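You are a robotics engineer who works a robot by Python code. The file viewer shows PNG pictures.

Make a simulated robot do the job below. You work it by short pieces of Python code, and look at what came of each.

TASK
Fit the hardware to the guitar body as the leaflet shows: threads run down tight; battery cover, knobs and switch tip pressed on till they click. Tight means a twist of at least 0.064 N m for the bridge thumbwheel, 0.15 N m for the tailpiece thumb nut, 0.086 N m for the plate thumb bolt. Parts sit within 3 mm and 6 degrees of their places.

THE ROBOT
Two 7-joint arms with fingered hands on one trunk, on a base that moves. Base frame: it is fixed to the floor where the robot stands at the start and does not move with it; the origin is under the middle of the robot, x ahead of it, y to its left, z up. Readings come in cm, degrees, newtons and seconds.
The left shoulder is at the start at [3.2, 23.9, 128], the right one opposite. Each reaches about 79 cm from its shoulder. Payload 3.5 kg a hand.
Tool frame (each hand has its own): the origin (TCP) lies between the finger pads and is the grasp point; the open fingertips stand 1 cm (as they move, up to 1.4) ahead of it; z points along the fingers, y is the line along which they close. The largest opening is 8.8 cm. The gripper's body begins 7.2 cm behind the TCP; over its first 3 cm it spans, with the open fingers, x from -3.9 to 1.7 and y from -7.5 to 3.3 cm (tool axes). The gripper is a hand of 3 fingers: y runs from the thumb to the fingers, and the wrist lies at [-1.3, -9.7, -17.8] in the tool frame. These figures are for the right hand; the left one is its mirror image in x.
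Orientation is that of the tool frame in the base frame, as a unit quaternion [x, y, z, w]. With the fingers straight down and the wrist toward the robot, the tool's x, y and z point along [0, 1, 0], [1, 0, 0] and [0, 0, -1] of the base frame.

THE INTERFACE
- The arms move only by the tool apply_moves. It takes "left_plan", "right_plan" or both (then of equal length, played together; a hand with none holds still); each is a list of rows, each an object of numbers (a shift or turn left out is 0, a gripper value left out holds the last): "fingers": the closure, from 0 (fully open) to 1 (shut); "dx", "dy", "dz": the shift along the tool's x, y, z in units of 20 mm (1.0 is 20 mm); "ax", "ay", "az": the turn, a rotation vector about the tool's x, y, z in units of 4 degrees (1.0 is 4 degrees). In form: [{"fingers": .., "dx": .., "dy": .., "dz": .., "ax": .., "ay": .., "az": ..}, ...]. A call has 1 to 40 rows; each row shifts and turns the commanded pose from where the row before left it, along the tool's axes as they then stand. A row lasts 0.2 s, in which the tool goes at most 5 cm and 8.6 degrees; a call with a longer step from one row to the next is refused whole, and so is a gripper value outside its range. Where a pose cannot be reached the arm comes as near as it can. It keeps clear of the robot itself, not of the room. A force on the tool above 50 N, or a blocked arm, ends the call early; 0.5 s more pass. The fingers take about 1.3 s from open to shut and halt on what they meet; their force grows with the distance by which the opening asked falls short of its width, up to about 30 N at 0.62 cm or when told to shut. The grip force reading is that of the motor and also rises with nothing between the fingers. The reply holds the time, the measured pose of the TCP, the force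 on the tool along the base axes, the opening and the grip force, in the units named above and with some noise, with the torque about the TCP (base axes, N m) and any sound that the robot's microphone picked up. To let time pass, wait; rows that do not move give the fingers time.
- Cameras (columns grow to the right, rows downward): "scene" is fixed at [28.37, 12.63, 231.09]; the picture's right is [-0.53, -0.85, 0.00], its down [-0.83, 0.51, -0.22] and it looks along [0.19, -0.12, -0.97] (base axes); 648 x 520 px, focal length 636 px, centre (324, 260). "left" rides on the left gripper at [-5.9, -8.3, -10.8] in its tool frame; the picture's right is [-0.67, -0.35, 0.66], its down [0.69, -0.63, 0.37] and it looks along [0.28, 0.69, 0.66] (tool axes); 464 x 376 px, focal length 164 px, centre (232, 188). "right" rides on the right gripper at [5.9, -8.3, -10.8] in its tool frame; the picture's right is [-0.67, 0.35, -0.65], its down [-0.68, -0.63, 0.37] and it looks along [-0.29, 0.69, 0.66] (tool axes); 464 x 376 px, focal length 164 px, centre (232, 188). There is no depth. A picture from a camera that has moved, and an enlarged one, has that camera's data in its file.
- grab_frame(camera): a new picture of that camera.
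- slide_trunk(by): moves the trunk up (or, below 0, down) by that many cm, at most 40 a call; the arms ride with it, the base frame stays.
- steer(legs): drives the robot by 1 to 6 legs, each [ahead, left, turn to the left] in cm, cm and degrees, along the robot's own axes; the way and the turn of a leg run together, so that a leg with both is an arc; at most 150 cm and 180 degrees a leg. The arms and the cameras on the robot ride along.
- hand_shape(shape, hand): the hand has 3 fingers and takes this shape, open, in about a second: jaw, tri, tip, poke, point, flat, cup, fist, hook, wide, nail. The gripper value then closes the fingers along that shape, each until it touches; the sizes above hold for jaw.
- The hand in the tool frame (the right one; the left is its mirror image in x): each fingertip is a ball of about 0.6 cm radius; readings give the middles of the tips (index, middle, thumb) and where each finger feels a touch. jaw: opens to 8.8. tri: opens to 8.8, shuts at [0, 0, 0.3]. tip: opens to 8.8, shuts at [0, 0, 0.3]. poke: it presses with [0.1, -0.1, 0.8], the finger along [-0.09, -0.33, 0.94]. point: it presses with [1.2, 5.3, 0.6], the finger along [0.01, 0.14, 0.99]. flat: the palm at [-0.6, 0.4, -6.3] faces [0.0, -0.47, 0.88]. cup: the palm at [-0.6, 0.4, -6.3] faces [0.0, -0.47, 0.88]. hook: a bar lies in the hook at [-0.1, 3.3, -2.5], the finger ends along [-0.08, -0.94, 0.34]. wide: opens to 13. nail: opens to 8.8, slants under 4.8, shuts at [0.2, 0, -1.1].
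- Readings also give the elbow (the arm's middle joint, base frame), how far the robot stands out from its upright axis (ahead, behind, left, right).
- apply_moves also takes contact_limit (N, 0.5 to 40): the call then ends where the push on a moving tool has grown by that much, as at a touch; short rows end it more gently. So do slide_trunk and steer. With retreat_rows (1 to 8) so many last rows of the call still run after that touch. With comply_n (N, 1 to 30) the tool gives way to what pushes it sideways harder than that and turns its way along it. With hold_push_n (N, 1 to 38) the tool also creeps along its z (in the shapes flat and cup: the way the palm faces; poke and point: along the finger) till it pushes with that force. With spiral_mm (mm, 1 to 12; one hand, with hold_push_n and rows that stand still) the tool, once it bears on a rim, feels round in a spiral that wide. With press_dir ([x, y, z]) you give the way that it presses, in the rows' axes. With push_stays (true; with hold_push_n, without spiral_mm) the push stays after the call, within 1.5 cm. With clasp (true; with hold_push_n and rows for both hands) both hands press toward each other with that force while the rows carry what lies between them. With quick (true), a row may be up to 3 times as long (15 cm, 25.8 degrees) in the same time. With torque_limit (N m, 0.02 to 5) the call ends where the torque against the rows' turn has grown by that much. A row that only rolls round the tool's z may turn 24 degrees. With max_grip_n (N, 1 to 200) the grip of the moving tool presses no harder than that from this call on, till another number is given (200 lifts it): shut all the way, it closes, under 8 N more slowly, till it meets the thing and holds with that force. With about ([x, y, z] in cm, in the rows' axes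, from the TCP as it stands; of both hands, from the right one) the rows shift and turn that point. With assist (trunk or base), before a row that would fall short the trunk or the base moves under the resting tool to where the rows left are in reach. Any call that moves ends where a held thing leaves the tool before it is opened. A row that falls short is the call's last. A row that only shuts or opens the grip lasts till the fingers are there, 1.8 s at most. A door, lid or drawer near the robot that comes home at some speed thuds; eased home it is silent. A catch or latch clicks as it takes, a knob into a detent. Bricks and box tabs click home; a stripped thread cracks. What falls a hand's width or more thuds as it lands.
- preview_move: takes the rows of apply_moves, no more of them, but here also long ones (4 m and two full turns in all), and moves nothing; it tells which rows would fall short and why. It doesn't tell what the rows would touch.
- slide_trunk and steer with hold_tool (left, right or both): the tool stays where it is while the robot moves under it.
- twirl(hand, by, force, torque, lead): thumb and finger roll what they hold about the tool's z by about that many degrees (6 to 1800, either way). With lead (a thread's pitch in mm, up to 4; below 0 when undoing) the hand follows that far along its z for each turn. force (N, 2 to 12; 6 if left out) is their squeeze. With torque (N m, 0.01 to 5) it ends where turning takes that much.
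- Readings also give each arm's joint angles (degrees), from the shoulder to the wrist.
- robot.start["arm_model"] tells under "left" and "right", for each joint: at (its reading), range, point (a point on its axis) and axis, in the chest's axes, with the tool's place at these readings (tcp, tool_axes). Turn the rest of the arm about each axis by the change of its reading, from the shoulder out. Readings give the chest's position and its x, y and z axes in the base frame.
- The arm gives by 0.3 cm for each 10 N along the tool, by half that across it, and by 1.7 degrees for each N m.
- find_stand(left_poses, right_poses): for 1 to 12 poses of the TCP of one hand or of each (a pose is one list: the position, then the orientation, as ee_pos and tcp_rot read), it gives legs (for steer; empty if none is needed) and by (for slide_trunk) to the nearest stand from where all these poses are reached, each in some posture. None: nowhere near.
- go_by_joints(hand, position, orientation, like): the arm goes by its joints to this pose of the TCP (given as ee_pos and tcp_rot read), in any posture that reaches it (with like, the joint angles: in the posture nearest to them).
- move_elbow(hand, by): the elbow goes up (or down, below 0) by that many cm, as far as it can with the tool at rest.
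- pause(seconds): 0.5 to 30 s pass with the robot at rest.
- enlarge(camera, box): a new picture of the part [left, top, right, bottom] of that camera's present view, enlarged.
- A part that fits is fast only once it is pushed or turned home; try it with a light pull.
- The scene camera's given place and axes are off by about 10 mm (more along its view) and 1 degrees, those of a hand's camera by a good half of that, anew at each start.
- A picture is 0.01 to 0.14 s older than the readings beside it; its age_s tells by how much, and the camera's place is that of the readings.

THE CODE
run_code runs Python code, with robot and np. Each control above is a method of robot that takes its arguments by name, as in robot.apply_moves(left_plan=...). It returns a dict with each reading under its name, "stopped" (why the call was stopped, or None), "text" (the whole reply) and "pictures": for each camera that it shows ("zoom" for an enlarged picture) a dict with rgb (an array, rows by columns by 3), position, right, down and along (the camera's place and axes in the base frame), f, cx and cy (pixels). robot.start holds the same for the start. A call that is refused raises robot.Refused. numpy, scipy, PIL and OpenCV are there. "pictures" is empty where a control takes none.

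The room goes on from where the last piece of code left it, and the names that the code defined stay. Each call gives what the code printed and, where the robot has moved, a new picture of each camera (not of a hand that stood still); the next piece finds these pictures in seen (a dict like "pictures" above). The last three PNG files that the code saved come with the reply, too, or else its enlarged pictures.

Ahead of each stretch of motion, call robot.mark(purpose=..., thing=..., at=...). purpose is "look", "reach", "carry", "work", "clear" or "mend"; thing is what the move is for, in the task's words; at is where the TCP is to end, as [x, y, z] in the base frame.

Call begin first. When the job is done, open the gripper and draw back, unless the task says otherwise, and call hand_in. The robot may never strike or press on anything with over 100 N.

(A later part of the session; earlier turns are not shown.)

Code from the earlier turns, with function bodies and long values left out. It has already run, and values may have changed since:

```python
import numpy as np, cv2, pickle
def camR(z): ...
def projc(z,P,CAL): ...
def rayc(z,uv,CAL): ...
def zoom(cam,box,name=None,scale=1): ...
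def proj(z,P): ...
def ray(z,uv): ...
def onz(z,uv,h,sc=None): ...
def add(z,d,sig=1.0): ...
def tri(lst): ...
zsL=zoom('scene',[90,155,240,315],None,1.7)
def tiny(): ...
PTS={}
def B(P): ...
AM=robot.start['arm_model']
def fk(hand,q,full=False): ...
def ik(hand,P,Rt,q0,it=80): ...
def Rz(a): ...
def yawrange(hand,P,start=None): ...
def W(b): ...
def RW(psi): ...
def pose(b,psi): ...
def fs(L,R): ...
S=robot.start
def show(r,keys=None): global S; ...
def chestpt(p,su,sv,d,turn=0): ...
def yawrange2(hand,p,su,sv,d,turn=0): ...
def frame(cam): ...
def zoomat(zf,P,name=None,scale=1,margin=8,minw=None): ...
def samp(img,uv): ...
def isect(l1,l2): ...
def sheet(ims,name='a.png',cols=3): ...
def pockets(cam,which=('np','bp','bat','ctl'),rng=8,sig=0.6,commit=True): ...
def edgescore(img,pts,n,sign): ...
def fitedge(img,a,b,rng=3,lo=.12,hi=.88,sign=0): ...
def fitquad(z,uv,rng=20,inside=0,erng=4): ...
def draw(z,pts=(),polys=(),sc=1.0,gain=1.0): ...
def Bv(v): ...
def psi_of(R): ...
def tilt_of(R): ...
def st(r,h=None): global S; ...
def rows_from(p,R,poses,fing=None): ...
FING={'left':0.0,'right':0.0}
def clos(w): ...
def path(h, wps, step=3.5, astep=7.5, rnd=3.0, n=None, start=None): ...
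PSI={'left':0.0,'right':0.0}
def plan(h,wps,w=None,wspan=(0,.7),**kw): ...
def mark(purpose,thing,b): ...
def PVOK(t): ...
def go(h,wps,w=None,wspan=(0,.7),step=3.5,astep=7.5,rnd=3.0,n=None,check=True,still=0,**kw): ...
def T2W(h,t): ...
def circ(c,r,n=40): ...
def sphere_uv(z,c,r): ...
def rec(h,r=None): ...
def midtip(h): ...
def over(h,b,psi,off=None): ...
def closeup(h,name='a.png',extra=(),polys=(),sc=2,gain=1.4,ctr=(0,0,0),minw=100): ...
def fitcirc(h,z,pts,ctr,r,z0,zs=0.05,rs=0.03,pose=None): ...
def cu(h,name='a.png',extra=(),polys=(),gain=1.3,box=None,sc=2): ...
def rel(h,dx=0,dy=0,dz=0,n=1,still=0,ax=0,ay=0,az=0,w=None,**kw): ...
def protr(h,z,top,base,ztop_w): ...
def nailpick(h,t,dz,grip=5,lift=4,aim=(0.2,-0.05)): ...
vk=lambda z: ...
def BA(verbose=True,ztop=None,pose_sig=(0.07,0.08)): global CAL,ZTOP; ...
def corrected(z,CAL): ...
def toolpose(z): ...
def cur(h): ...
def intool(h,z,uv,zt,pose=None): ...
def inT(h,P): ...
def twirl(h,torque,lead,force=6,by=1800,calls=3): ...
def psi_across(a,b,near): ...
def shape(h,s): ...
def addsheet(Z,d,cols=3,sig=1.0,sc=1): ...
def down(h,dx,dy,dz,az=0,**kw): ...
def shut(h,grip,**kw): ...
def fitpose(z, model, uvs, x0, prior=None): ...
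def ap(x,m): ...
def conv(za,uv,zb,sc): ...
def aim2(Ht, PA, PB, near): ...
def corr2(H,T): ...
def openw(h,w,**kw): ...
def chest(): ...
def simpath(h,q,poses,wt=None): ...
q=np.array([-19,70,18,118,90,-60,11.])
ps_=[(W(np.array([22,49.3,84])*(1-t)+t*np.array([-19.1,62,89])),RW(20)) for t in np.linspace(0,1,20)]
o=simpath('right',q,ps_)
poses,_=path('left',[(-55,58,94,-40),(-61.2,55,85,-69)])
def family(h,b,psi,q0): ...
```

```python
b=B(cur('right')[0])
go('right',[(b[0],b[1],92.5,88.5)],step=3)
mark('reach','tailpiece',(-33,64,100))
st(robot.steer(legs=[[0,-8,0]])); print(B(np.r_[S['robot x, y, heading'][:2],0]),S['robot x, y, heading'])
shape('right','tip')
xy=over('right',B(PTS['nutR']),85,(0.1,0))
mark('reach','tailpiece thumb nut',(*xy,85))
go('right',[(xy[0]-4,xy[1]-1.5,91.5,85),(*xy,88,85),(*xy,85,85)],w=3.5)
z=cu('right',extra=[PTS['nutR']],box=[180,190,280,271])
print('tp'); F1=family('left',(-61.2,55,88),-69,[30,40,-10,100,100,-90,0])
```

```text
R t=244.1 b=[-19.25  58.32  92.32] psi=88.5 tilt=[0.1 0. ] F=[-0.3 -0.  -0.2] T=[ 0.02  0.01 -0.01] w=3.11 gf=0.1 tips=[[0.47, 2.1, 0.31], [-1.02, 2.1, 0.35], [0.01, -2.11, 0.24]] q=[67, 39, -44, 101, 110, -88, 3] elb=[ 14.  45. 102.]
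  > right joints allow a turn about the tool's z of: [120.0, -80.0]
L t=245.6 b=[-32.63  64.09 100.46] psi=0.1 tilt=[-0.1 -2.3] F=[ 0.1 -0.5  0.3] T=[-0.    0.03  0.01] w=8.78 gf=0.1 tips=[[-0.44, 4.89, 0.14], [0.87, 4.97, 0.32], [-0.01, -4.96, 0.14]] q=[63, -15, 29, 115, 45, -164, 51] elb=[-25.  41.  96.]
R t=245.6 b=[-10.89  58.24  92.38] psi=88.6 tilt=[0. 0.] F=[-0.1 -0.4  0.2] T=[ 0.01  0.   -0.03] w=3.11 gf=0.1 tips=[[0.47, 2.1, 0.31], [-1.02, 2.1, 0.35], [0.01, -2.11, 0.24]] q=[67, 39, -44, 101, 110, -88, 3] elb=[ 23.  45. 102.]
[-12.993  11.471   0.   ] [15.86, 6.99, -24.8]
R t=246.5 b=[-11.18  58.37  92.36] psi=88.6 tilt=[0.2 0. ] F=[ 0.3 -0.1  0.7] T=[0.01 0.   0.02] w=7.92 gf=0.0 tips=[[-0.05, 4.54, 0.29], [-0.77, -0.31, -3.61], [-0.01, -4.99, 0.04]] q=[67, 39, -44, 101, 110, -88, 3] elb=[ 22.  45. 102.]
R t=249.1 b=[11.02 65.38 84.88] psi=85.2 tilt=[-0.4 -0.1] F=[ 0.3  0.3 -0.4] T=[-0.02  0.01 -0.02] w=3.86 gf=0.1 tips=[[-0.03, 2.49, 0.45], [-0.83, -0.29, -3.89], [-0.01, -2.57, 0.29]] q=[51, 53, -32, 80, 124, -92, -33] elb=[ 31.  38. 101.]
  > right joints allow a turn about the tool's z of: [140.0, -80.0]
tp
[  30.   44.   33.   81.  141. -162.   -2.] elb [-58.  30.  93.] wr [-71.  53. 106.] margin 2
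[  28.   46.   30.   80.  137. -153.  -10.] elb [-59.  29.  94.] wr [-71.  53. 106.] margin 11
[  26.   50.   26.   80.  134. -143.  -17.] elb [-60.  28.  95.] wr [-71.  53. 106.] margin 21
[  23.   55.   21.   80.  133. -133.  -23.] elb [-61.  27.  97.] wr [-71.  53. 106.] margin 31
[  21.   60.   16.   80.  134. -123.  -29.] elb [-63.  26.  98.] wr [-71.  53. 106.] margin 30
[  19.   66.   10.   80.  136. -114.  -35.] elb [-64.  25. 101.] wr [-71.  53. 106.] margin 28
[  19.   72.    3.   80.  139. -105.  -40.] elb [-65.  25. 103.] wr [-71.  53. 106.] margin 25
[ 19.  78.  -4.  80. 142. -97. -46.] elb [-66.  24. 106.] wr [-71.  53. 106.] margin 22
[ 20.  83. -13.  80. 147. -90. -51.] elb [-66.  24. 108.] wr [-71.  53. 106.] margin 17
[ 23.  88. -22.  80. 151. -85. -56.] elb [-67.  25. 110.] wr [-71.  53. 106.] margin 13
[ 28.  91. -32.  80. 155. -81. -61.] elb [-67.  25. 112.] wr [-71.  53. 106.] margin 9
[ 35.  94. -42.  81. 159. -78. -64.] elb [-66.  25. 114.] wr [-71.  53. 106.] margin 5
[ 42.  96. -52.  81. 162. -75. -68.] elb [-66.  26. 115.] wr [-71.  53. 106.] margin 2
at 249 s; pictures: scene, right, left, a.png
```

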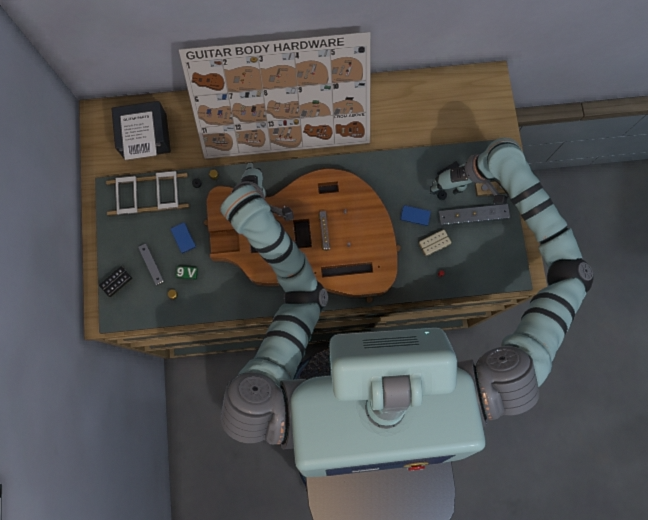

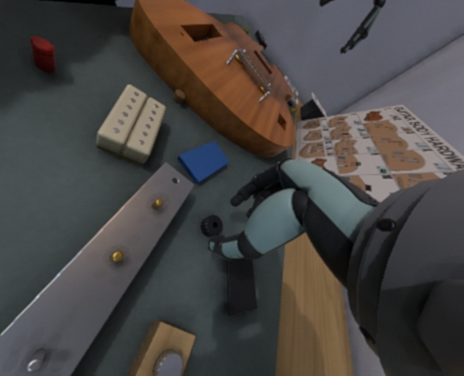

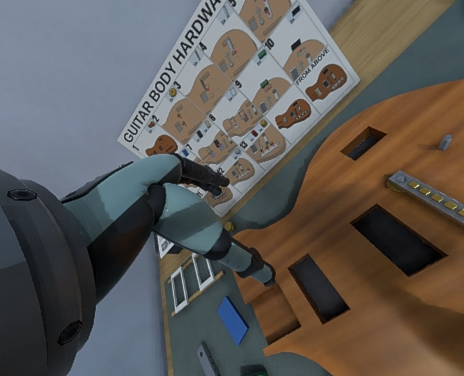

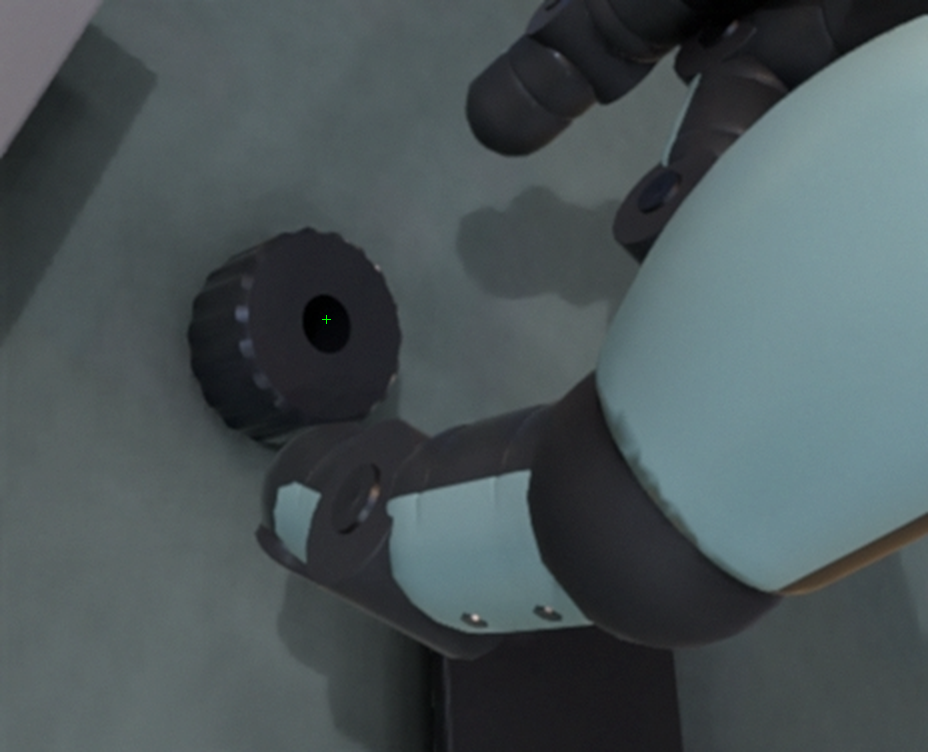

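```python
add(z,dict(nutR=(327,324)),0.8); znut=z
ims,RES=pockets('left',which=('np','bp','bat'),rng=20,commit=True)
zL1=zoom('left',[160,215,280,376],None,2); draw(zL1,sc=2,gain=1.2).save('a.png')
sheet(ims,'b.png',3)
c,Rc=chest(); q0=np.array(S['left_joint angles']); q1=np.array([23,55,21,80,133,-133,-23.])
for t in np.linspace(0,1,9):
    p,R,pts,_=fk('left',q0+(q1-q0)*t,True); print(np.round(B(c+Rc@p),1),'z axis',np.round(Bv(Rc@R[:,2]),2),'elb',np.round(B(c+Rc@pts[3])),'wr',np.round(B(c+Rc@pts[5])))
```

```text
left np [7.5, 8.3, 8.4, 9.0] [[-4.2, -2.8], [-3.3, -2.8], [-3.4, -2.5], [-2.9, -2.4]]
left bp [8.1, 8.3, 7.4, 9.2] [[-4.4, -2.8], [-5.5, -2.8], [-6.2, -2.7], [-5.3, -2.8]]
left bat [8.6, 9.2, 10.3, 8.9] [[-4.5, -0.8], [-6.1, -0.4], [-6.0, -0.6], [-4.9, -0.6]]
[-33.1  64.  100.5] z axis [ 0.   -0.04 -1.  ] elb [-25.  41.  95.] wr [-34.  55. 119.]
[-36.3  65.6  97.7] z axis [-0.07 -0.04 -1.  ] elb [-30.  41.  93.] wr [-38.  57. 116.]
[-39.9  66.3  94.7] z axis [-0.13 -0.04 -0.99] elb [-35.  41.  92.] wr [-42.  58. 113.]
[-43.5  65.9  91.9] z axis [-0.17 -0.04 -0.99] elb [-40.  40.  91.] wr [-47.  59. 111.]
[-47.3  64.6  89.4] z axis [-0.18 -0.04 -0.98] elb [-45.  38.  90.] wr [-51.  59. 108.]
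[-51.1  62.6  87.5] z axis [-0.16 -0.04 -0.99] elb [-50.  35.  91.] wr [-56.  58. 107.]
[-54.8  60.1  86.5] z axis [-0.13 -0.04 -0.99] elb [-54.  33.  92.] wr [-61.  57. 105.]
[-58.3  57.3  86.5] z axis [-0.08 -0.03 -1.  ] elb [-58.  30.  94.] wr [-66.  55. 105.]
[-61.5  54.7  87.6] z axis [-0.01 -0.01 -1.  ] elb [-61.  27.  96.] wr [-71.  53. 106.]
at 249 s; pictures: a.png, b.png
```

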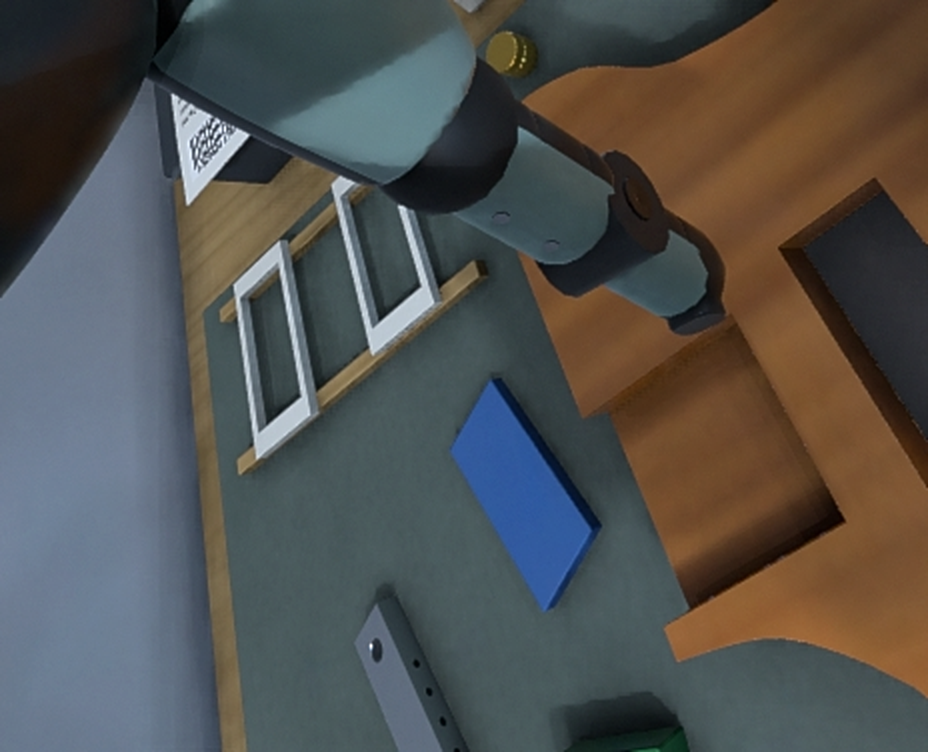

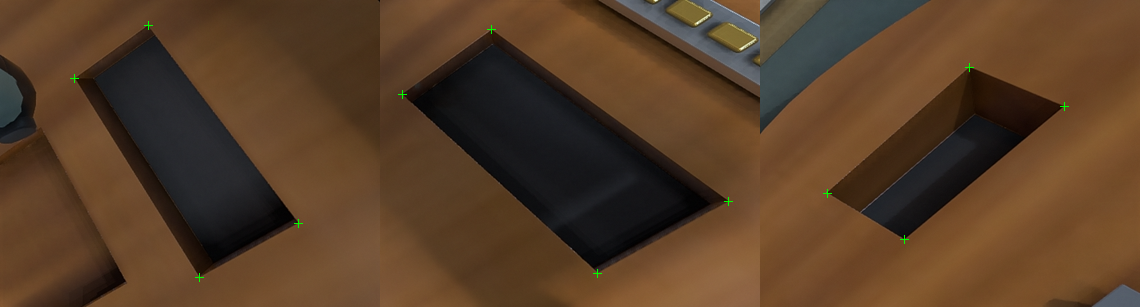

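```python
add(zL1,dict(fL1=(450,452),fL2=(492,379),fL3=(596,524),fL4=(545,608),tpF=(376,650),r1FL=(233,286),r1FR=(281,240),r1NL=(257,456),r2NL=(370,350),knobF=(503,52)),1.5)
add(zsL,dict(fL1=(582,409),fL2=(656,372),fL3=(718,506),fL4=(645,542),tpF=(433,519),tpN=(510,684),r1FL=(279,128),r1FR=(388,119),r1NL=(286,324),r1NR=(396,315),r2NL=(512,296),r2NR=(622,287),r2FL=(502,100),r2FR=(611,90),knobF=(818,103),nutL=(724,152),knobN=(590,768)),1.0)
sd=BA()
for n in ['fL1','fL2','fL3','fL4','tpF','r1FL','r1FR','r1NL','r2NL','knobF']: print(n,B(PTS[n]),sd[n])
tpN=onz(zsL,(510,684),PTS['tpF'][2]); c=B((tpN+PTS['tpF'])/2); ps=psi_across(tpN,PTS['tpF'],-90); print(c,ps,np.linalg.norm(tpN-PTS['tpF']))
mark('reach','tailpiece',(c[0],c[1],85))
P=pose((c[0]+1,c[1]+.5,92),ps)
st(robot.go_by_joints(hand='left',position=P[:3],orientation=P[3:],like=[25,58,22,80,136,-135,-23]),'left'); PSI['left']=ps
go('left',[(c[0],c[1],88,ps),(c[0],c[1],84.8,ps)],w=3.8)
z=closeup('left',ctr=(-.5,0,2),minw=150,extra=[tpN,PTS['tpF']])
```

```text
scene [ 0.128  0.922 -1.274 -0.594 -0.159 -0.995] +- [0.47  0.54  0.237 0.202 0.176 0.076]
left [-0.252  0.218 -0.078  0.27   0.048  0.651] +- [0.118 0.099 0.102 0.123 0.195 0.113]
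right [ 0.032 -0.267 -0.988 -0.142 -0.217  0.484] +- [0.05  0.048 0.052 0.068 0.065 0.063]
ztop 85.46+-0.05 rms 0.73 worst [('npFL', 'left', 2.7), ('npFL', 'right', 2.4), ('bpFR', 'right', 2.3), ('r2NL', 'left', 2.2), ('batNR', 'right', 2.2)] viewsd [0.041 0.036 0.027 0.031 0.033 0.038]
fL1 [-56.221  63.605  82.06 ] [0.149 0.13  0.268]
fL2 [-52.922  65.02   81.822] [0.158 0.124 0.298]
fL3 [-50.634  58.762  81.413] [0.125 0.122 0.259]
fL4 [-53.852  57.397  81.829] [0.122 0.128 0.239]
tpF [-62.875  59.181  82.444] [0.136 0.143 0.222]
r1FL [-68.883  77.803  82.735] [0.226 0.155 0.329]
r1FR [-64.056  77.806  82.573] [0.222 0.144 0.335]
r1NL [-68.946  68.74   82.511] [0.184 0.157 0.28 ]
r2NL [-58.917  69.013  82.584] [0.186 0.135 0.317]
knobF [-44.804  76.479  82.816] [0.227 0.106 0.413]
[-61.376  55.337  82.444] -68.69398725215909 8.2529514332284
L t=252.1 b=[-60.28  55.9   92.08] psi=-68.6 tilt=[0.1 0.1] F=[0.4 0.4 0.5] T=[ 0.01 -0.02  0.01] w=8.78 gf=0.1 tips=[[-0.44, 4.89, 0.14], [0.87, 4.97, 0.32], [-0.01, -4.96, 0.14]] q=[25, 62, 16, 81, 138, -128, -20] elb=[-63.  27. 100.]
L t=253.6 b=[-61.56  55.22  84.74] psi=-68.7 tilt=[0.  0.1] F=[-0.1 -0.8  0.4] T=[-0.02 -0.02  0.03] w=3.82 gf=0.1 tips=[[-0.52, 2.4, 0.42], [0.92, 2.57, 0.31], [-0.03, -2.64, 0.18]] q=[22, 53, 19, 77, 128, -127, -29] elb=[-61.  27.  96.]
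  > left joints allow a turn about the tool's z of: [60.0, -250.0]
at 254 s; pictures: scene, right, left, a.png
```

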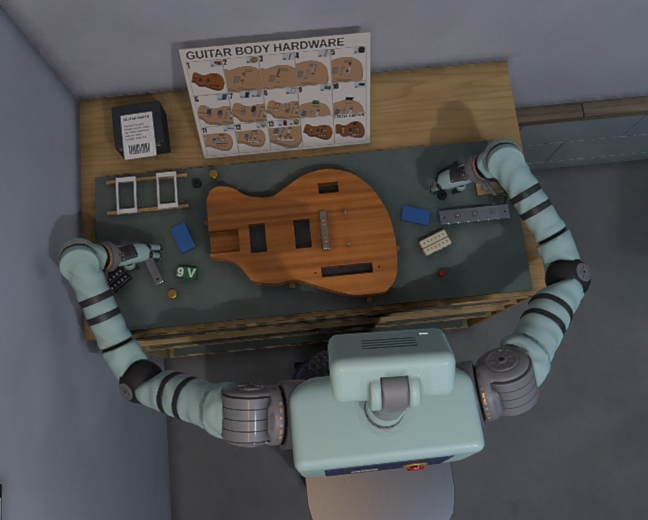

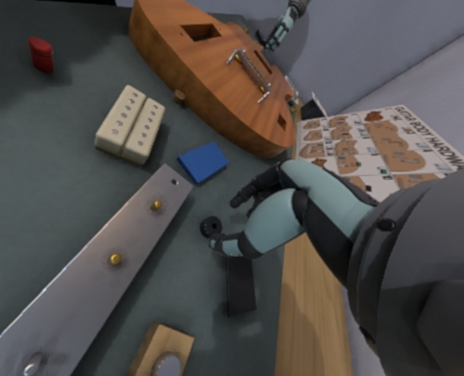

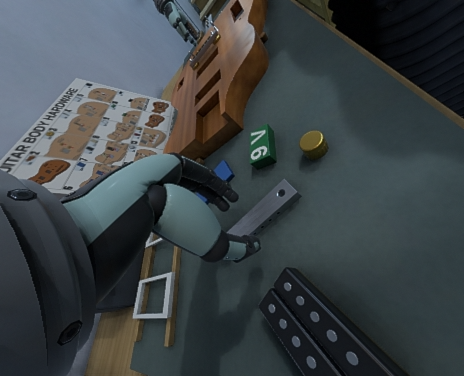

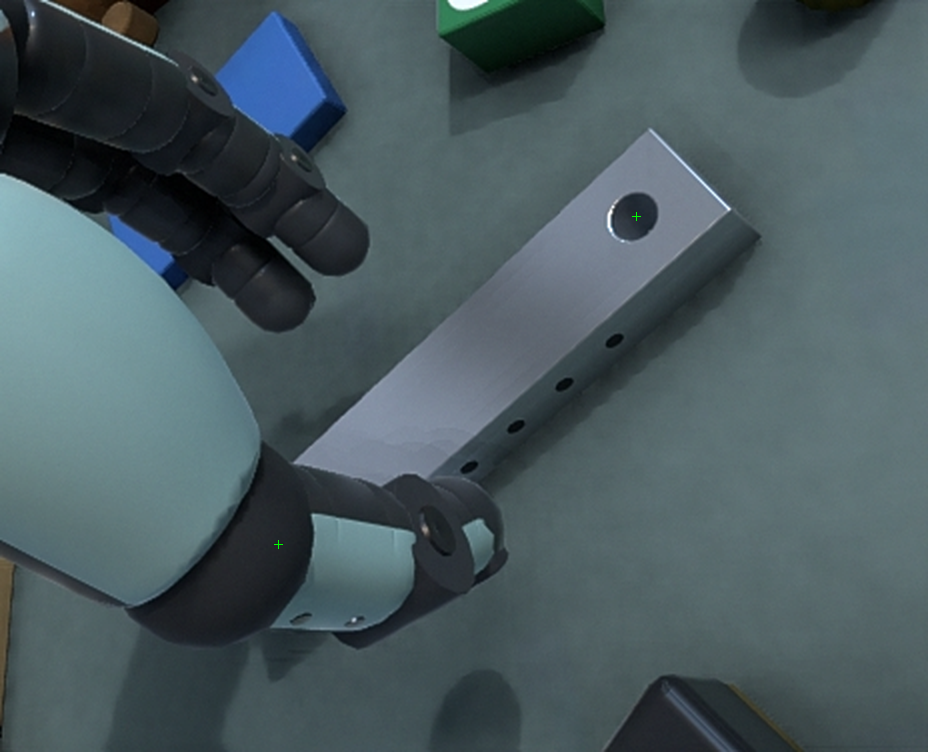

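```python
ztp=z; add(ztp,dict(tpN=(633,216)),0.8)
Z=[zoom('left',[235,115,335,196]),zoom('left',[250,260,393,376]),zoom('left',[120,260,220,341])]
sheet([draw(q,sc=1.3,gain=g) for q,g in zip(Z,(1.3,2,1))],'b.png',3)
zk=zoom('scene',[95,235,205,315],None,1.5); draw(zk,sc=1.5,gain=1.5).save('c.png')
```

```text
at 254 s; pictures: b.png, c.png
```

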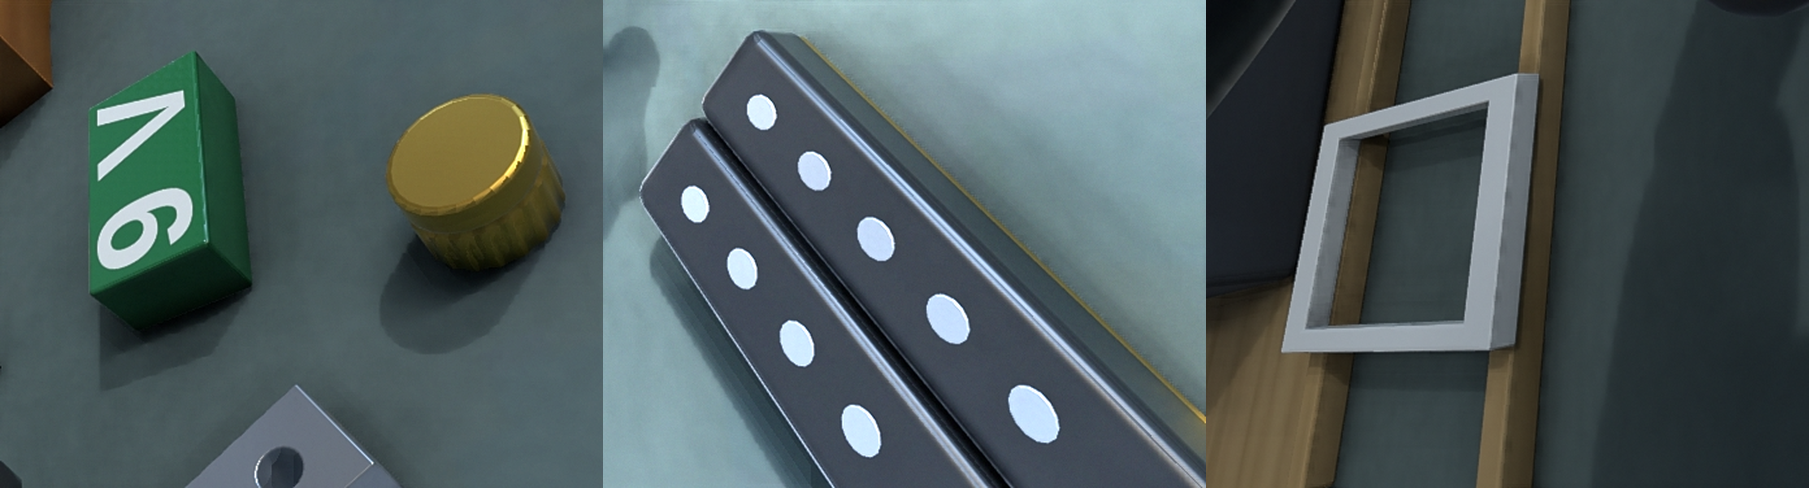

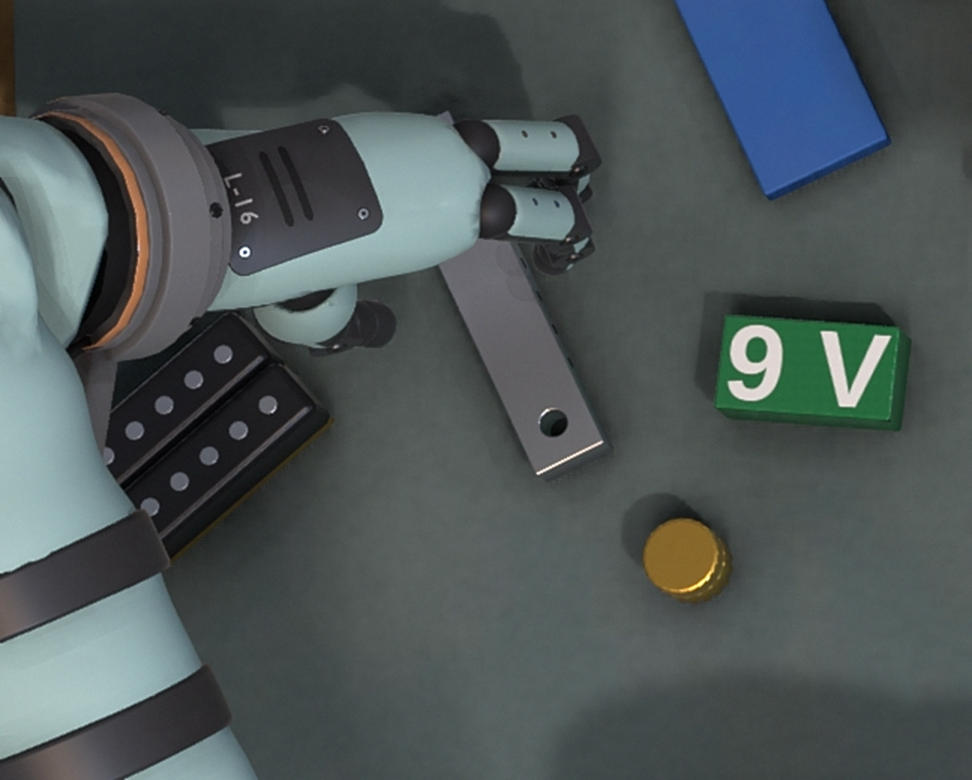

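```python
addsheet(Z,[('bt1',(90,293)),('bt2',(89,108)),('bt3',(195,52)),('bt4',(207,242)),('knobN',(458,152)),('kA1',(761,112)),('kA5',(1033,414)),('kB1',(695,204)),('kB4',(861,431)),('r1NR',(1518,74)),('r1NL',(1490,350)),('r1FL',(1283,352)),('r1FR',(1325,126))],sc=1.3)
add(zk,dict(bt1=(726,314),bt2=(901,326),bt3=(892,420),bt4=(716,408),knobN=(681,555),kA1=(268,405),kA5=(150,507),kB1=(223,354),kB4=(135,430),tpN=(552,422)),0.9)
sd=BA()
for n in ['tpN','tpF','bt1','bt2','bt3','bt4','knobN','kA1','kA5','kB1','kB4','r1FL','r1FR','r1NR','r1NL']: print(n,B(PTS[n]),sd[n])
T=inT('left',[PTS['tpN'],PTS['tpF']]); print(T,B(cur('left')[0]))
hh=PTS['tpN'][2]
for uv,h_ in [((650,129),hh),((729,209),hh),((761,237),81.35),((761,237),81.5),((296,461),hh),((430,476),hh),((273,683),81.35)]: print(inT('left',onz(ztp,uv,h_)))
tiny()
```

```text
scene [ 0.075  0.891 -1.261 -0.605 -0.139 -0.989] +- [0.414 0.485 0.176 0.182 0.151 0.061]
left [-0.235  0.215 -0.087  0.268  0.017  0.65 ] +- [0.085 0.084 0.093 0.113 0.163 0.1  ]
right [ 0.031 -0.266 -0.987 -0.144 -0.215  0.486] +- [0.05  0.047 0.051 0.064 0.064 0.057]
ztop 85.46+-0.05 rms 0.72 worst [('npFL', 'left', 2.7), ('npFL', 'right', 2.4), ('bpFR', 'right', 2.3), ('r2NL', 'left', 2.3), ('batNR', 'right', 2.2)] viewsd [0.039 0.035 0.026 0.03  0.033 0.038]
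tpN [-59.876  51.518  82.499] [0.066 0.077 0.123]
tpF [-62.861  59.183  82.461] [0.109 0.115 0.213]
bt1 [-54.942  53.909  82.93 ] [0.063 0.073 0.118]
bt2 [-50.253  53.086  82.908] [0.061 0.068 0.117]
bt3 [-50.682  50.611  82.789] [0.061 0.068 0.114]
bt4 [-55.368  51.423  82.912] [0.063 0.073 0.116]
knobN [-56.5    47.407  82.984] [0.064 0.072 0.112]
kA1 [-67.196  52.569  83.579] [0.085 0.085 0.17 ]
kA5 [-70.352  50.054  83.86 ] [0.199 0.12  0.568]
kB1 [-68.339  54.083  83.556] [0.092 0.086 0.168]
kB4 [-70.758  52.242  83.575] [0.127 0.094 0.255]
r1FL [-68.828  77.813  82.646] [0.124 0.097 0.159]
r1FR [-64.064  77.795  82.672] [0.114 0.095 0.159]
r1NR [-64.093  68.612  82.649] [0.111 0.096 0.149]
r1NL [-68.862  68.711  82.602] [0.109 0.092 0.142]
[[-4.062  0.226  2.243]
 [ 4.163  0.233  2.287]] [-61.565  55.217  84.745]
[-5.124  1.166  2.243]
[-5.125 -0.749  2.241]
[-5.126 -0.772  3.39 ]
[-5.131 -0.852  3.24 ]
[3.141 1.187 2.249]
[ 0.936 -0.775  2.246]
[ 6.12  -1.106  3.398]
at 254 s; pictures: t.png
```

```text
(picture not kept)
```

```python
def shut(h,grip,**kw):
    FING[h]=1.0; r=robot.apply_moves(**{h+'_plan':[{'fingers':1.0},{'dx':0},{'dx':0}]},max_grip_n=grip,**kw)
    for k in range(3):
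        if r[h+'_finger_force']>grip*.6: break
        r=robot.apply_moves(**{h+'_plan':[{'dx':0}]*2},**kw)
    return st(r,h)
mark('reach','tailpiece',(-61.3,55.3,82.5))
down('left',-0.05,0.3,84.745-82.5)
shut('left',15)
mark('carry','tailpiece',(-61.3,55.3,85))
rel('left',dz=-2.4,n=3)
def two(h,b1,b2,sc=1.5,gain=1.3,pts=None,name='b.png'):
    Z=[zoom(h,[b[0],b[1],b[0]+77.4,b[1]+62.7]) for b in(b1,b2)]
    sheet([draw(q,proj(q,pts) if pts is not None else (),sc=sc,gain=gain) for q in Z],name,2); return Z
Z=two('left',(222,168),(168,218))
```

```text
L t=254.7 b=[-61.11  55.35  82.66] psi=-68.7 tilt=[ 0.2 -0. ] F=[-0.2  0.8  0.4] T=[0.03 0.03 0.01] w=3.77 gf=0.1 tips=[[-0.45, 2.47, 0.33], [0.92, 2.57, 0.31], [-0.05, -2.49, 0.14]] q=[22, 50, 20, 76, 124, -126, -32] elb=[-60.  27.  94.]
  > left joints allow a turn about the tool's z of: [190.0, -250.0]
L t=256.4 b=[-61.14  55.36  82.61] psi=-68.7 tilt=[ 0.2 -0. ] F=[-1.  -2.   0.9] T=[ 0.   -0.05 -0.01] w=1.53 gf=14.7 tips=[[-0.53, 1.15, 0.28], [0.87, 1.29, 0.28], [-0.12, -1.5, 0.23]] q=[22, 50, 20, 75, 124, -126, -33] elb=[-60.  27.  94.]
  > left_mean force: [-0.19, -0.2, 0.1]
  > left_touch: [[-0.52, 0.93, 0.29], [0.92, 0.9, 0.25], [-0.08, -1.09, 0.21]]
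  > right_mean force: [-0.25, -0.1, 0.1]
  > left joints allow a turn about the tool's z of: [190.0, -250.0]
L t=257.3 b=[-61.18  55.23  84.92] psi=-68.7 tilt=[ 0.  -0.1] F=[ 0.2 -0.7 -1.2] T=[-0.02  0.04  0.01] w=1.5 gf=14.9 tips=[[-0.53, 1.15, 0.28], [0.87, 1.29, 0.28], [-0.12, -1.5, 0.23]] q=[22, 53, 19, 78, 128, -126, -29] elb=[-61.  27.  96.]
  > left_touch: [[-0.37, 0.8, 0.31], [0.94, 0.97, 0.3], [-0.08, -1.14, 0.14]]
  > left joints allow a turn about the tool's z of: [60.0, -250.0]
at 257 s; pictures: scene, left, b.png
```

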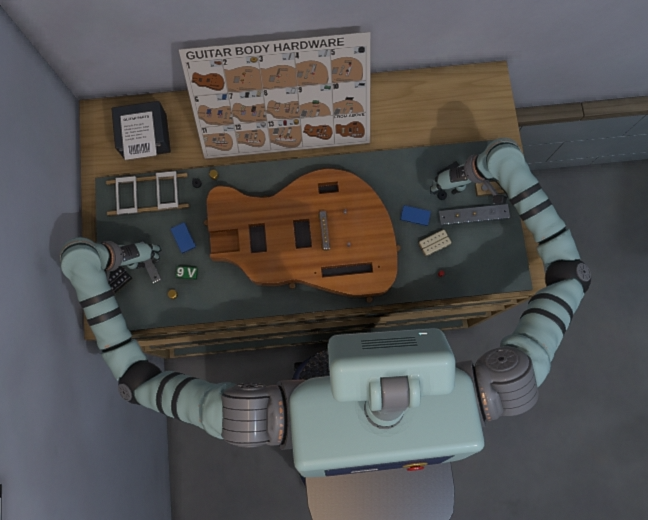

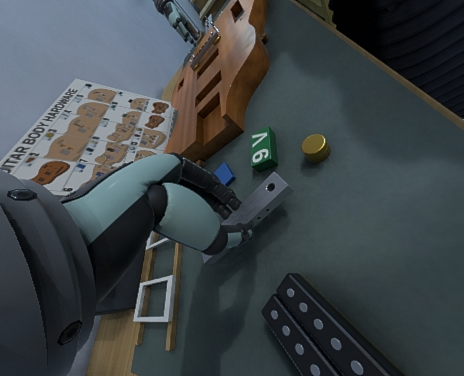

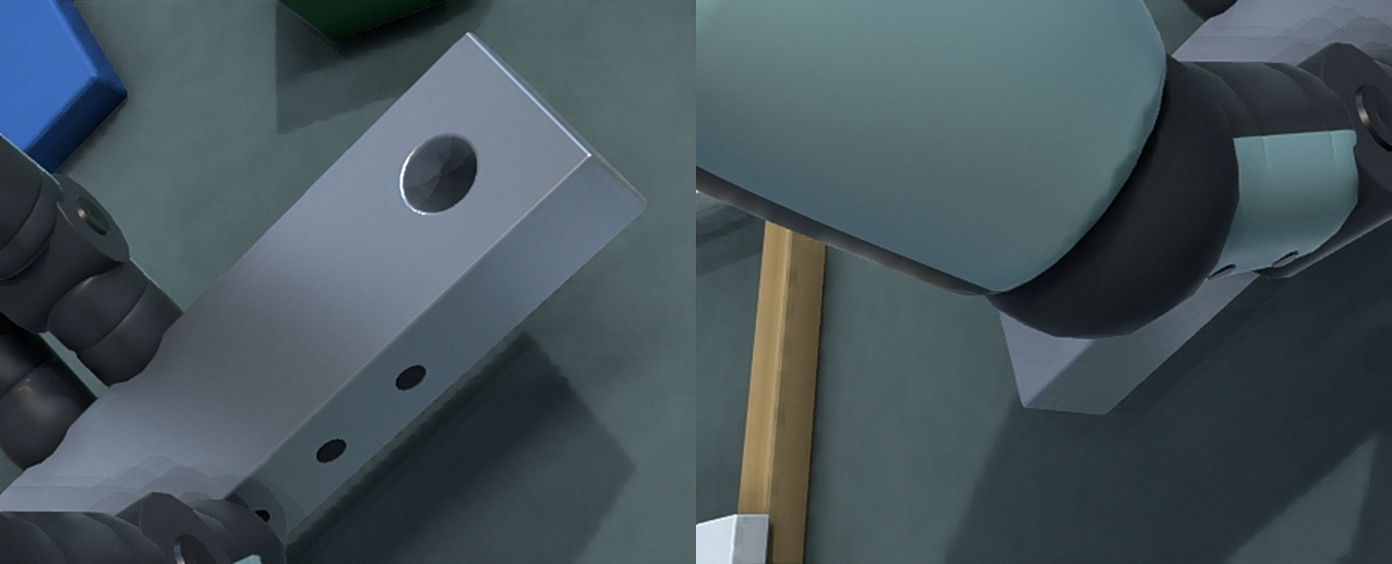

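```python
MTp=[(-5.16,.94,0),(-5.16,-.975,0),(-5.16,-.975,1.2),(-4.1,0,0),(5.16,-.975,0),(5.16,-.975,1.2)]
def fit2(Z,M,pts,x0,sc=1.5,prior=None):
    w=464*sc; uvs=[np.array(u)/sc if u[0]<w else conv(Z[1],(u[0]-w,u[1]),Z[0],sc) for u in pts]
    return fitpose(Z[0],M,uvs,x0,prior)
xt=fit2(Z,MTp,[(469,32),(590,155),(648,204),(439,174),(1022,407),(1106,415)],[0.1,-.1,0.05,0,0,0])
H=ap(xt,[(-4.1,0,1.2),(4.1,0,1.2)]); print(H)
m,a=aim2(H,PTS['tN'],PTS['tF'],-90); print(m,a)
mark('carry','tailpiece',(m[0],m[1],m[2]+0.8))
go('left',[(-59,55.5,92.5,-70),(m[0]-2,m[1],92.5,a),(m[0],m[1],m[2]+0.8,a)],rnd=2.5)
Z=two('left',(232,172),(176,222),pts=[PTS['tN'],PTS['tF'],PTS['tNb']])
ims,RES=pockets('left',which=('bat','ctl'),rng=20,commit=False); zf=frame('left'); Zx=[zoomat(zf,[PTS[n]]) for n in('bN','bF','h2')]
sheet([draw(q,proj(q,[PTS[n] for n in('bN','bF','h2','h1')])) for q in Zx]+ims,'c.png',3)
```

```text
pose [ 0.101 -0.194  0.01   0.358  0.269 -0.807] sd [0.006 0.02  0.028 0.523 0.296 0.209] res [-0.6  0.3  0.3 -0.2  0.2  0.9  0.  -1.  -0.2  0.2  0.3 -0.2]
[[-3.993 -0.144  1.23 ]
 [ 4.207 -0.26   1.191]]
[-13.482  58.06   89.086] -90.94210572053136
L t=262.0 b=[-13.53  58.24  89.75] psi=-91.1 tilt=[-0.2  0.1] F=[ 0.6 -0.4 -1.2] T=[ 0.02  0.01 -0.01] w=1.41 gf=15.4 tips=[[-0.35, 1.18, 0.25], [0.89, 1.22, 0.35], [-0.12, -1.5, 0.23]] q=[55, 20, -26, 97, 104, -113, 5] elb=[-42.  42.  94.]
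  > left_touch: [[-0.36, 0.85, 0.28], [0.95, 0.81, 0.37], [-0.07, -1.19, 0.24]]
  > left joints allow a turn about the tool's z of: [80.0, -110.0]
left bat [8.4, 8.4, 8.9, 8.8] [[-3.3, 3.9], [-2.8, 3.7], [-3.2, 3.9], [-3.2, 4.5]]
left ctl [8.6, 10.8, 11.9, 13.0] [[-3.4, 5.6], [-1.8, 3.2], [-1.4, 2.8], [-2.0, 6.6]]
at 262 s; pictures: scene, left, b.png, c.png
```

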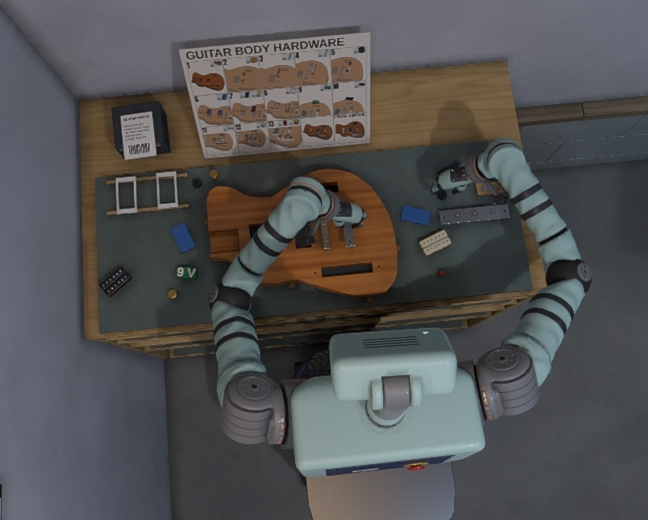

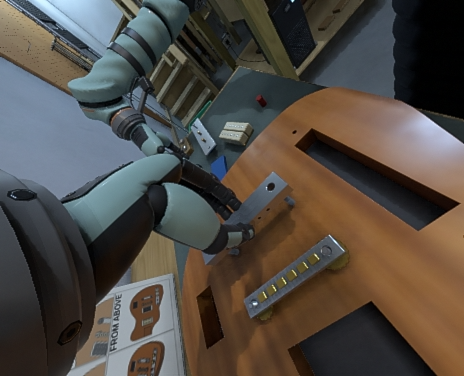

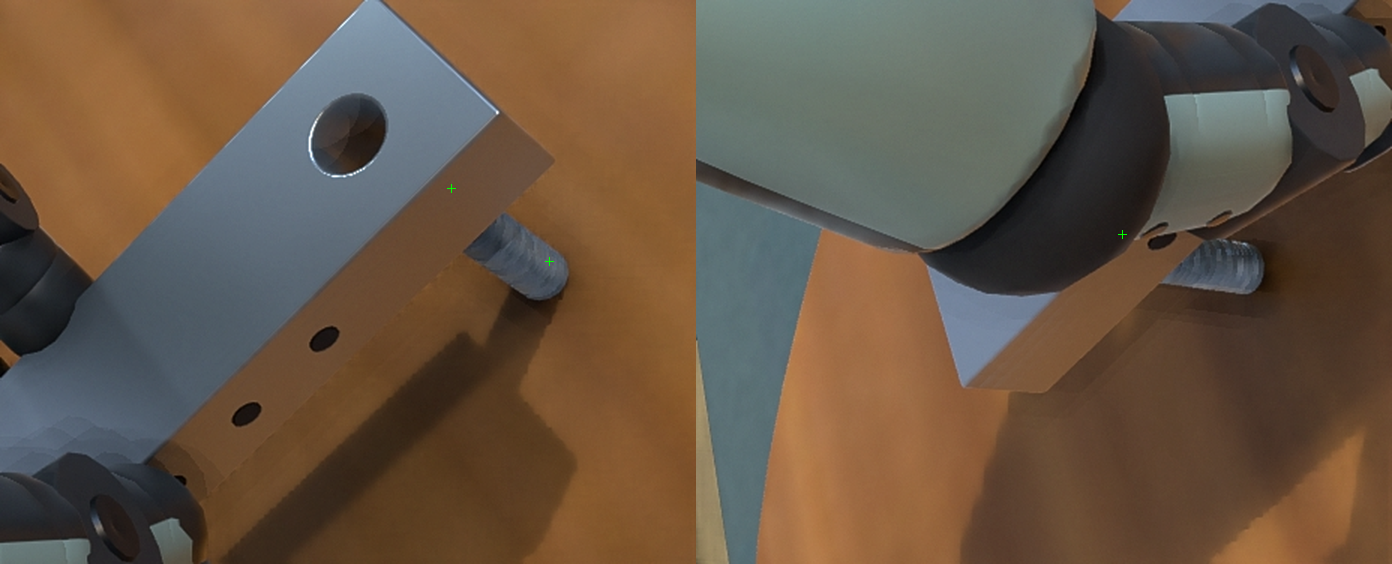

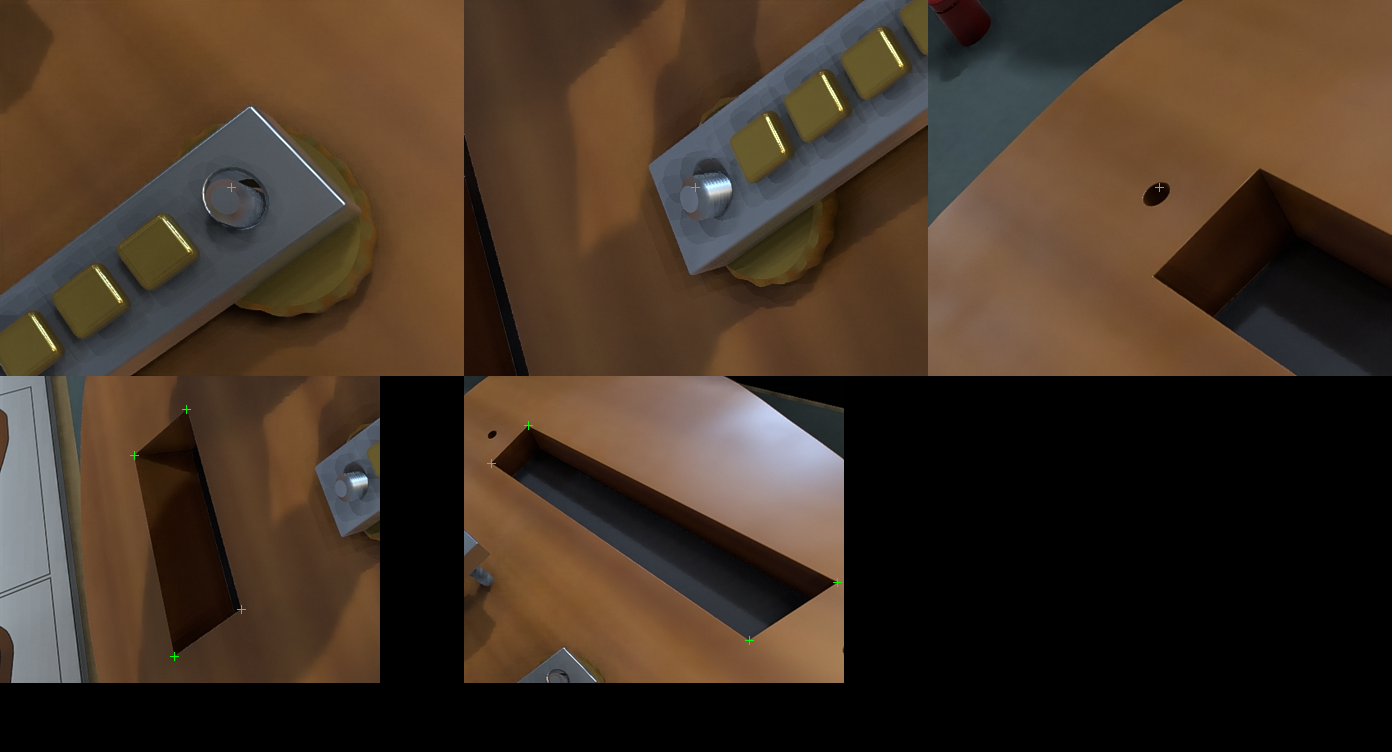

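```python
for zz_,d in RES: add(zz_,d,1.0)
addsheet(Zx,[('bN',(226,198)),('bF',(689,199)),('h2',(1156,194))],sig=0.8)
addsheet(Z,[('tNb',(541,273)),('tFb',(1246,268))],cols=2,sc=1.5,sig=1.2)
sd=BA()
xt=fit2(Z,MTp[1:],[(499,112),(555,160),(348,135),(963,387),(1046,393)],xt,prior=[1,1,.1,2,2,10])
H=ap(xt,[(-4.1,0,1.2),(4.1,0,1.2)]); T=inT('left',[PTS['tN'],PTS['tF']]); print(H,T,sep='\n'); d,az=corr2(H,T); print(d,az)
assert np.abs(d[:2]).max()<.4 and abs(az)<3
mark('carry','tailpiece',(-13.48,58.1,86.7))
rel('left',dx=d[0],dy=d[1],dz=d[2]-0.3,az=az,n=2)
rel('left',still=22,hold_push_n=4)
z=closeup('left',ctr=(-.5,0,0.5),minw=140)
```

```text
scene [-0.018  0.895 -1.184 -0.594 -0.099 -0.988] +- [0.373 0.476 0.164 0.179 0.137 0.059]
left [-0.243  0.136 -0.057  0.21   0.069  0.674] +- [0.066 0.063 0.065 0.093 0.113 0.073]
right [ 0.05  -0.263 -0.977 -0.147 -0.217  0.484] +- [0.048 0.044 0.05  0.062 0.063 0.055]
ztop 85.47+-0.04 rms 0.74 worst [('npFL', 'left', 2.7), ('npFL', 'right', 2.7), ('batNR', 'right', 2.3), ('r2NL', 'left', 2.3), ('bpFR', 'right', 2.0)] viewsd [0.04  0.04  0.028 0.033 0.035 0.033]
pose [ 0.062 -0.176  0.077 -0.478  0.293 -2.536] sd [0.007 0.025 0.037 0.568 0.362 0.247] res [ 0.  -0.1 -0.   0.8 -0.1 -0.8 -0.3  0.4  0.4 -0.3]
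[[-4.028  0.016  1.297]
 [ 4.164 -0.347  1.256]]
[[-4.07  -0.075  1.853]
 [ 4.11  -0.205  1.853]]
[-0.053  0.024  0.577] 1.625180848418978
L t=262.7 b=[-13.35  58.02  89.47] psi=-92.4 tilt=[-0.3 -0.1] F=[-0.   0.1 -1.3] T=[-0.01  0.02  0.  ] w=1.41 gf=15.1 tips=[[-0.35, 1.18, 0.25], [0.89, 1.22, 0.35], [-0.12, -1.5, 0.23]] q=[55, 20, -26, 97, 105, -113, 4] elb=[-42.  42.  94.]
  > left_touch: [[-0.43, 0.96, 0.3], [1.0, 0.84, 0.31], [-0.11, -1.21, 0.18]]
  > left joints allow a turn about the tool's z of: [80.0, -110.0]
L t=267.5 b=[-13.41  58.11  86.7 ] psi=-92.7 tilt=[-0.2  0.1] F=[-1.  -0.6  4. ] T=[-0.02 -0.06  0.08] w=1.42 gf=15.0 tips=[[-0.35, 1.18, 0.25], [0.89, 1.22, 0.35], [0.09, -1.46, 0.17]] q=[52, 18, -27, 95, 101, -111, 0] elb=[-41.  41.  92.]
  > left_mean force: [0.03, 0.19, -0.6]
  > left_touch: [[-0.42, 0.77, 0.3], [0.9, 0.76, 0.36], [-0.01, -1.19, 0.2]]
  > right_mean force: [0.12, -0.02, -0.06]
  > left joints allow a turn about the tool's z of: [100.0, -110.0]
at 268 s; pictures: scene, left, a.png
```

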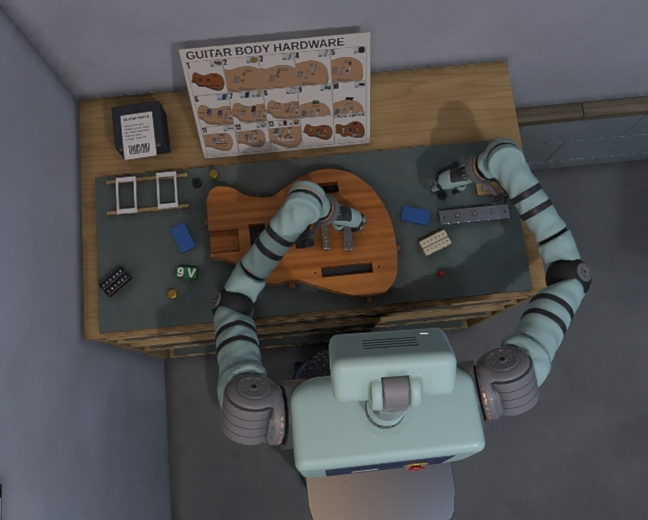

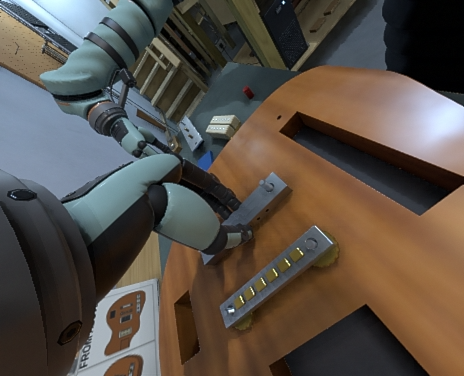

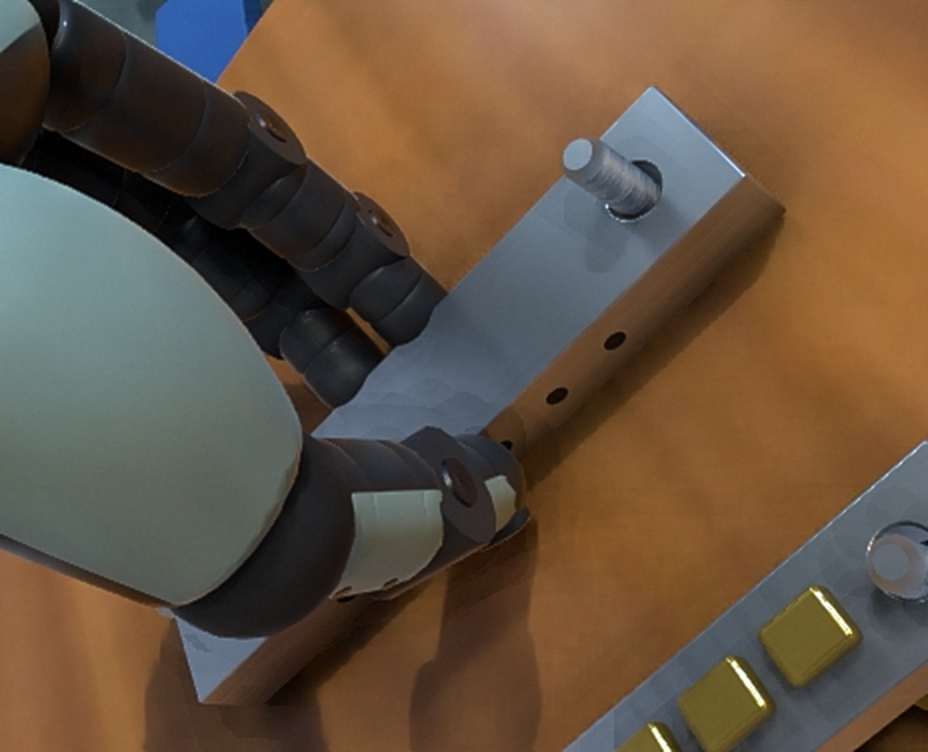

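```python
mark('clear','tailpiece',(-13.4,58.1,92))
openw('left',2.8)
b=B(cur('left')[0]); go('left',[(b[0],b[1],91.5,-92)],step=3)
shape('left','tip')
nl=onz(zsL,(724,152),82.45); print(B(nl))
xy=over('left',B(nl),-10,(0,0))
mark('reach','tailpiece thumb nut',(*xy,85))
go('left',[(xy[0]+3,xy[1]-2,91.5,-15),(*xy,88.5,-10),(*xy,85,-10)],w=3.4)
zn=cu('left',extra=[nl],box=[184,190,284,271])
zr_=cu('right','b.png',extra=[PTS['nutR']],box=[180,190,280,271],sc=1.2)
```

```text
L t=269.6 b=[-13.48  58.15  86.77] psi=-92.8 tilt=[-0.3  0. ] F=[ 0.   1.1 -0.1] T=[-0.01 -0.   -0.01] w=2.73 gf=0.1 tips=[[-0.56, 2.01, 0.3], [0.96, 2.04, 0.25], [0.03, -2.09, 0.28]] q=[52, 18, -27, 95, 101, -111, 0] elb=[-41.  41.  93.]
  > left_mean force: [0.15, 0.47, 0.16]
  > right_mean force: [-0.02, 0.07, 0.04]
  > left joints allow a turn about the tool's z of: [100.0, -110.0]
L t=270.7 b=[-13.34  58.25  91.39] psi=-91.8 tilt=[ 0.1 -0.1] F=[-0.  -0.2  0. ] T=[0.03 0.   0.01] w=2.74 gf=0.1 tips=[[-0.56, 2.01, 0.3], [0.96, 2.04, 0.25], [0.03, -2.09, 0.28]] q=[57, 22, -27, 98, 107, -112, 6] elb=[-42.  43.  95.]
  > left joints allow a turn about the tool's z of: [80.0, -90.0]
L t=271.6 b=[-13.35  58.25  91.34] psi=-91.8 tilt=[ 0.1 -0.1] F=[ 0.3  0.5 -0.4] T=[-0.05  0.03 -0.03] w=7.61 gf=0.0 tips=[[-0.1, 4.84, 0.26], [0.84, -0.36, -3.62], [0.0, -4.86, 0.07]] q=[57, 22, -27, 98, 107, -112, 6] elb=[-42.  43.  95.]
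[-49.145  74.755  82.45 ]
L t=276.6 b=[-49.18  74.64  84.93] psi=-10.2 tilt=[-0.1  0.1] F=[-0.  -0.4 -0.3] T=[-0.01 -0.02 -0.02] w=3.26 gf=0.1 tips=[[0.02, 2.23, 0.33], [0.8, -0.33, -3.88], [0.01, -2.22, 0.28]] q=[44, 40, -2, 75, 67, -87, 21] elb=[-53.  38.  95.]
  > left joints allow a turn about the tool's z of: [60.0, -120.0]
at 277 s; pictures: scene, left, a.png, b.png
```

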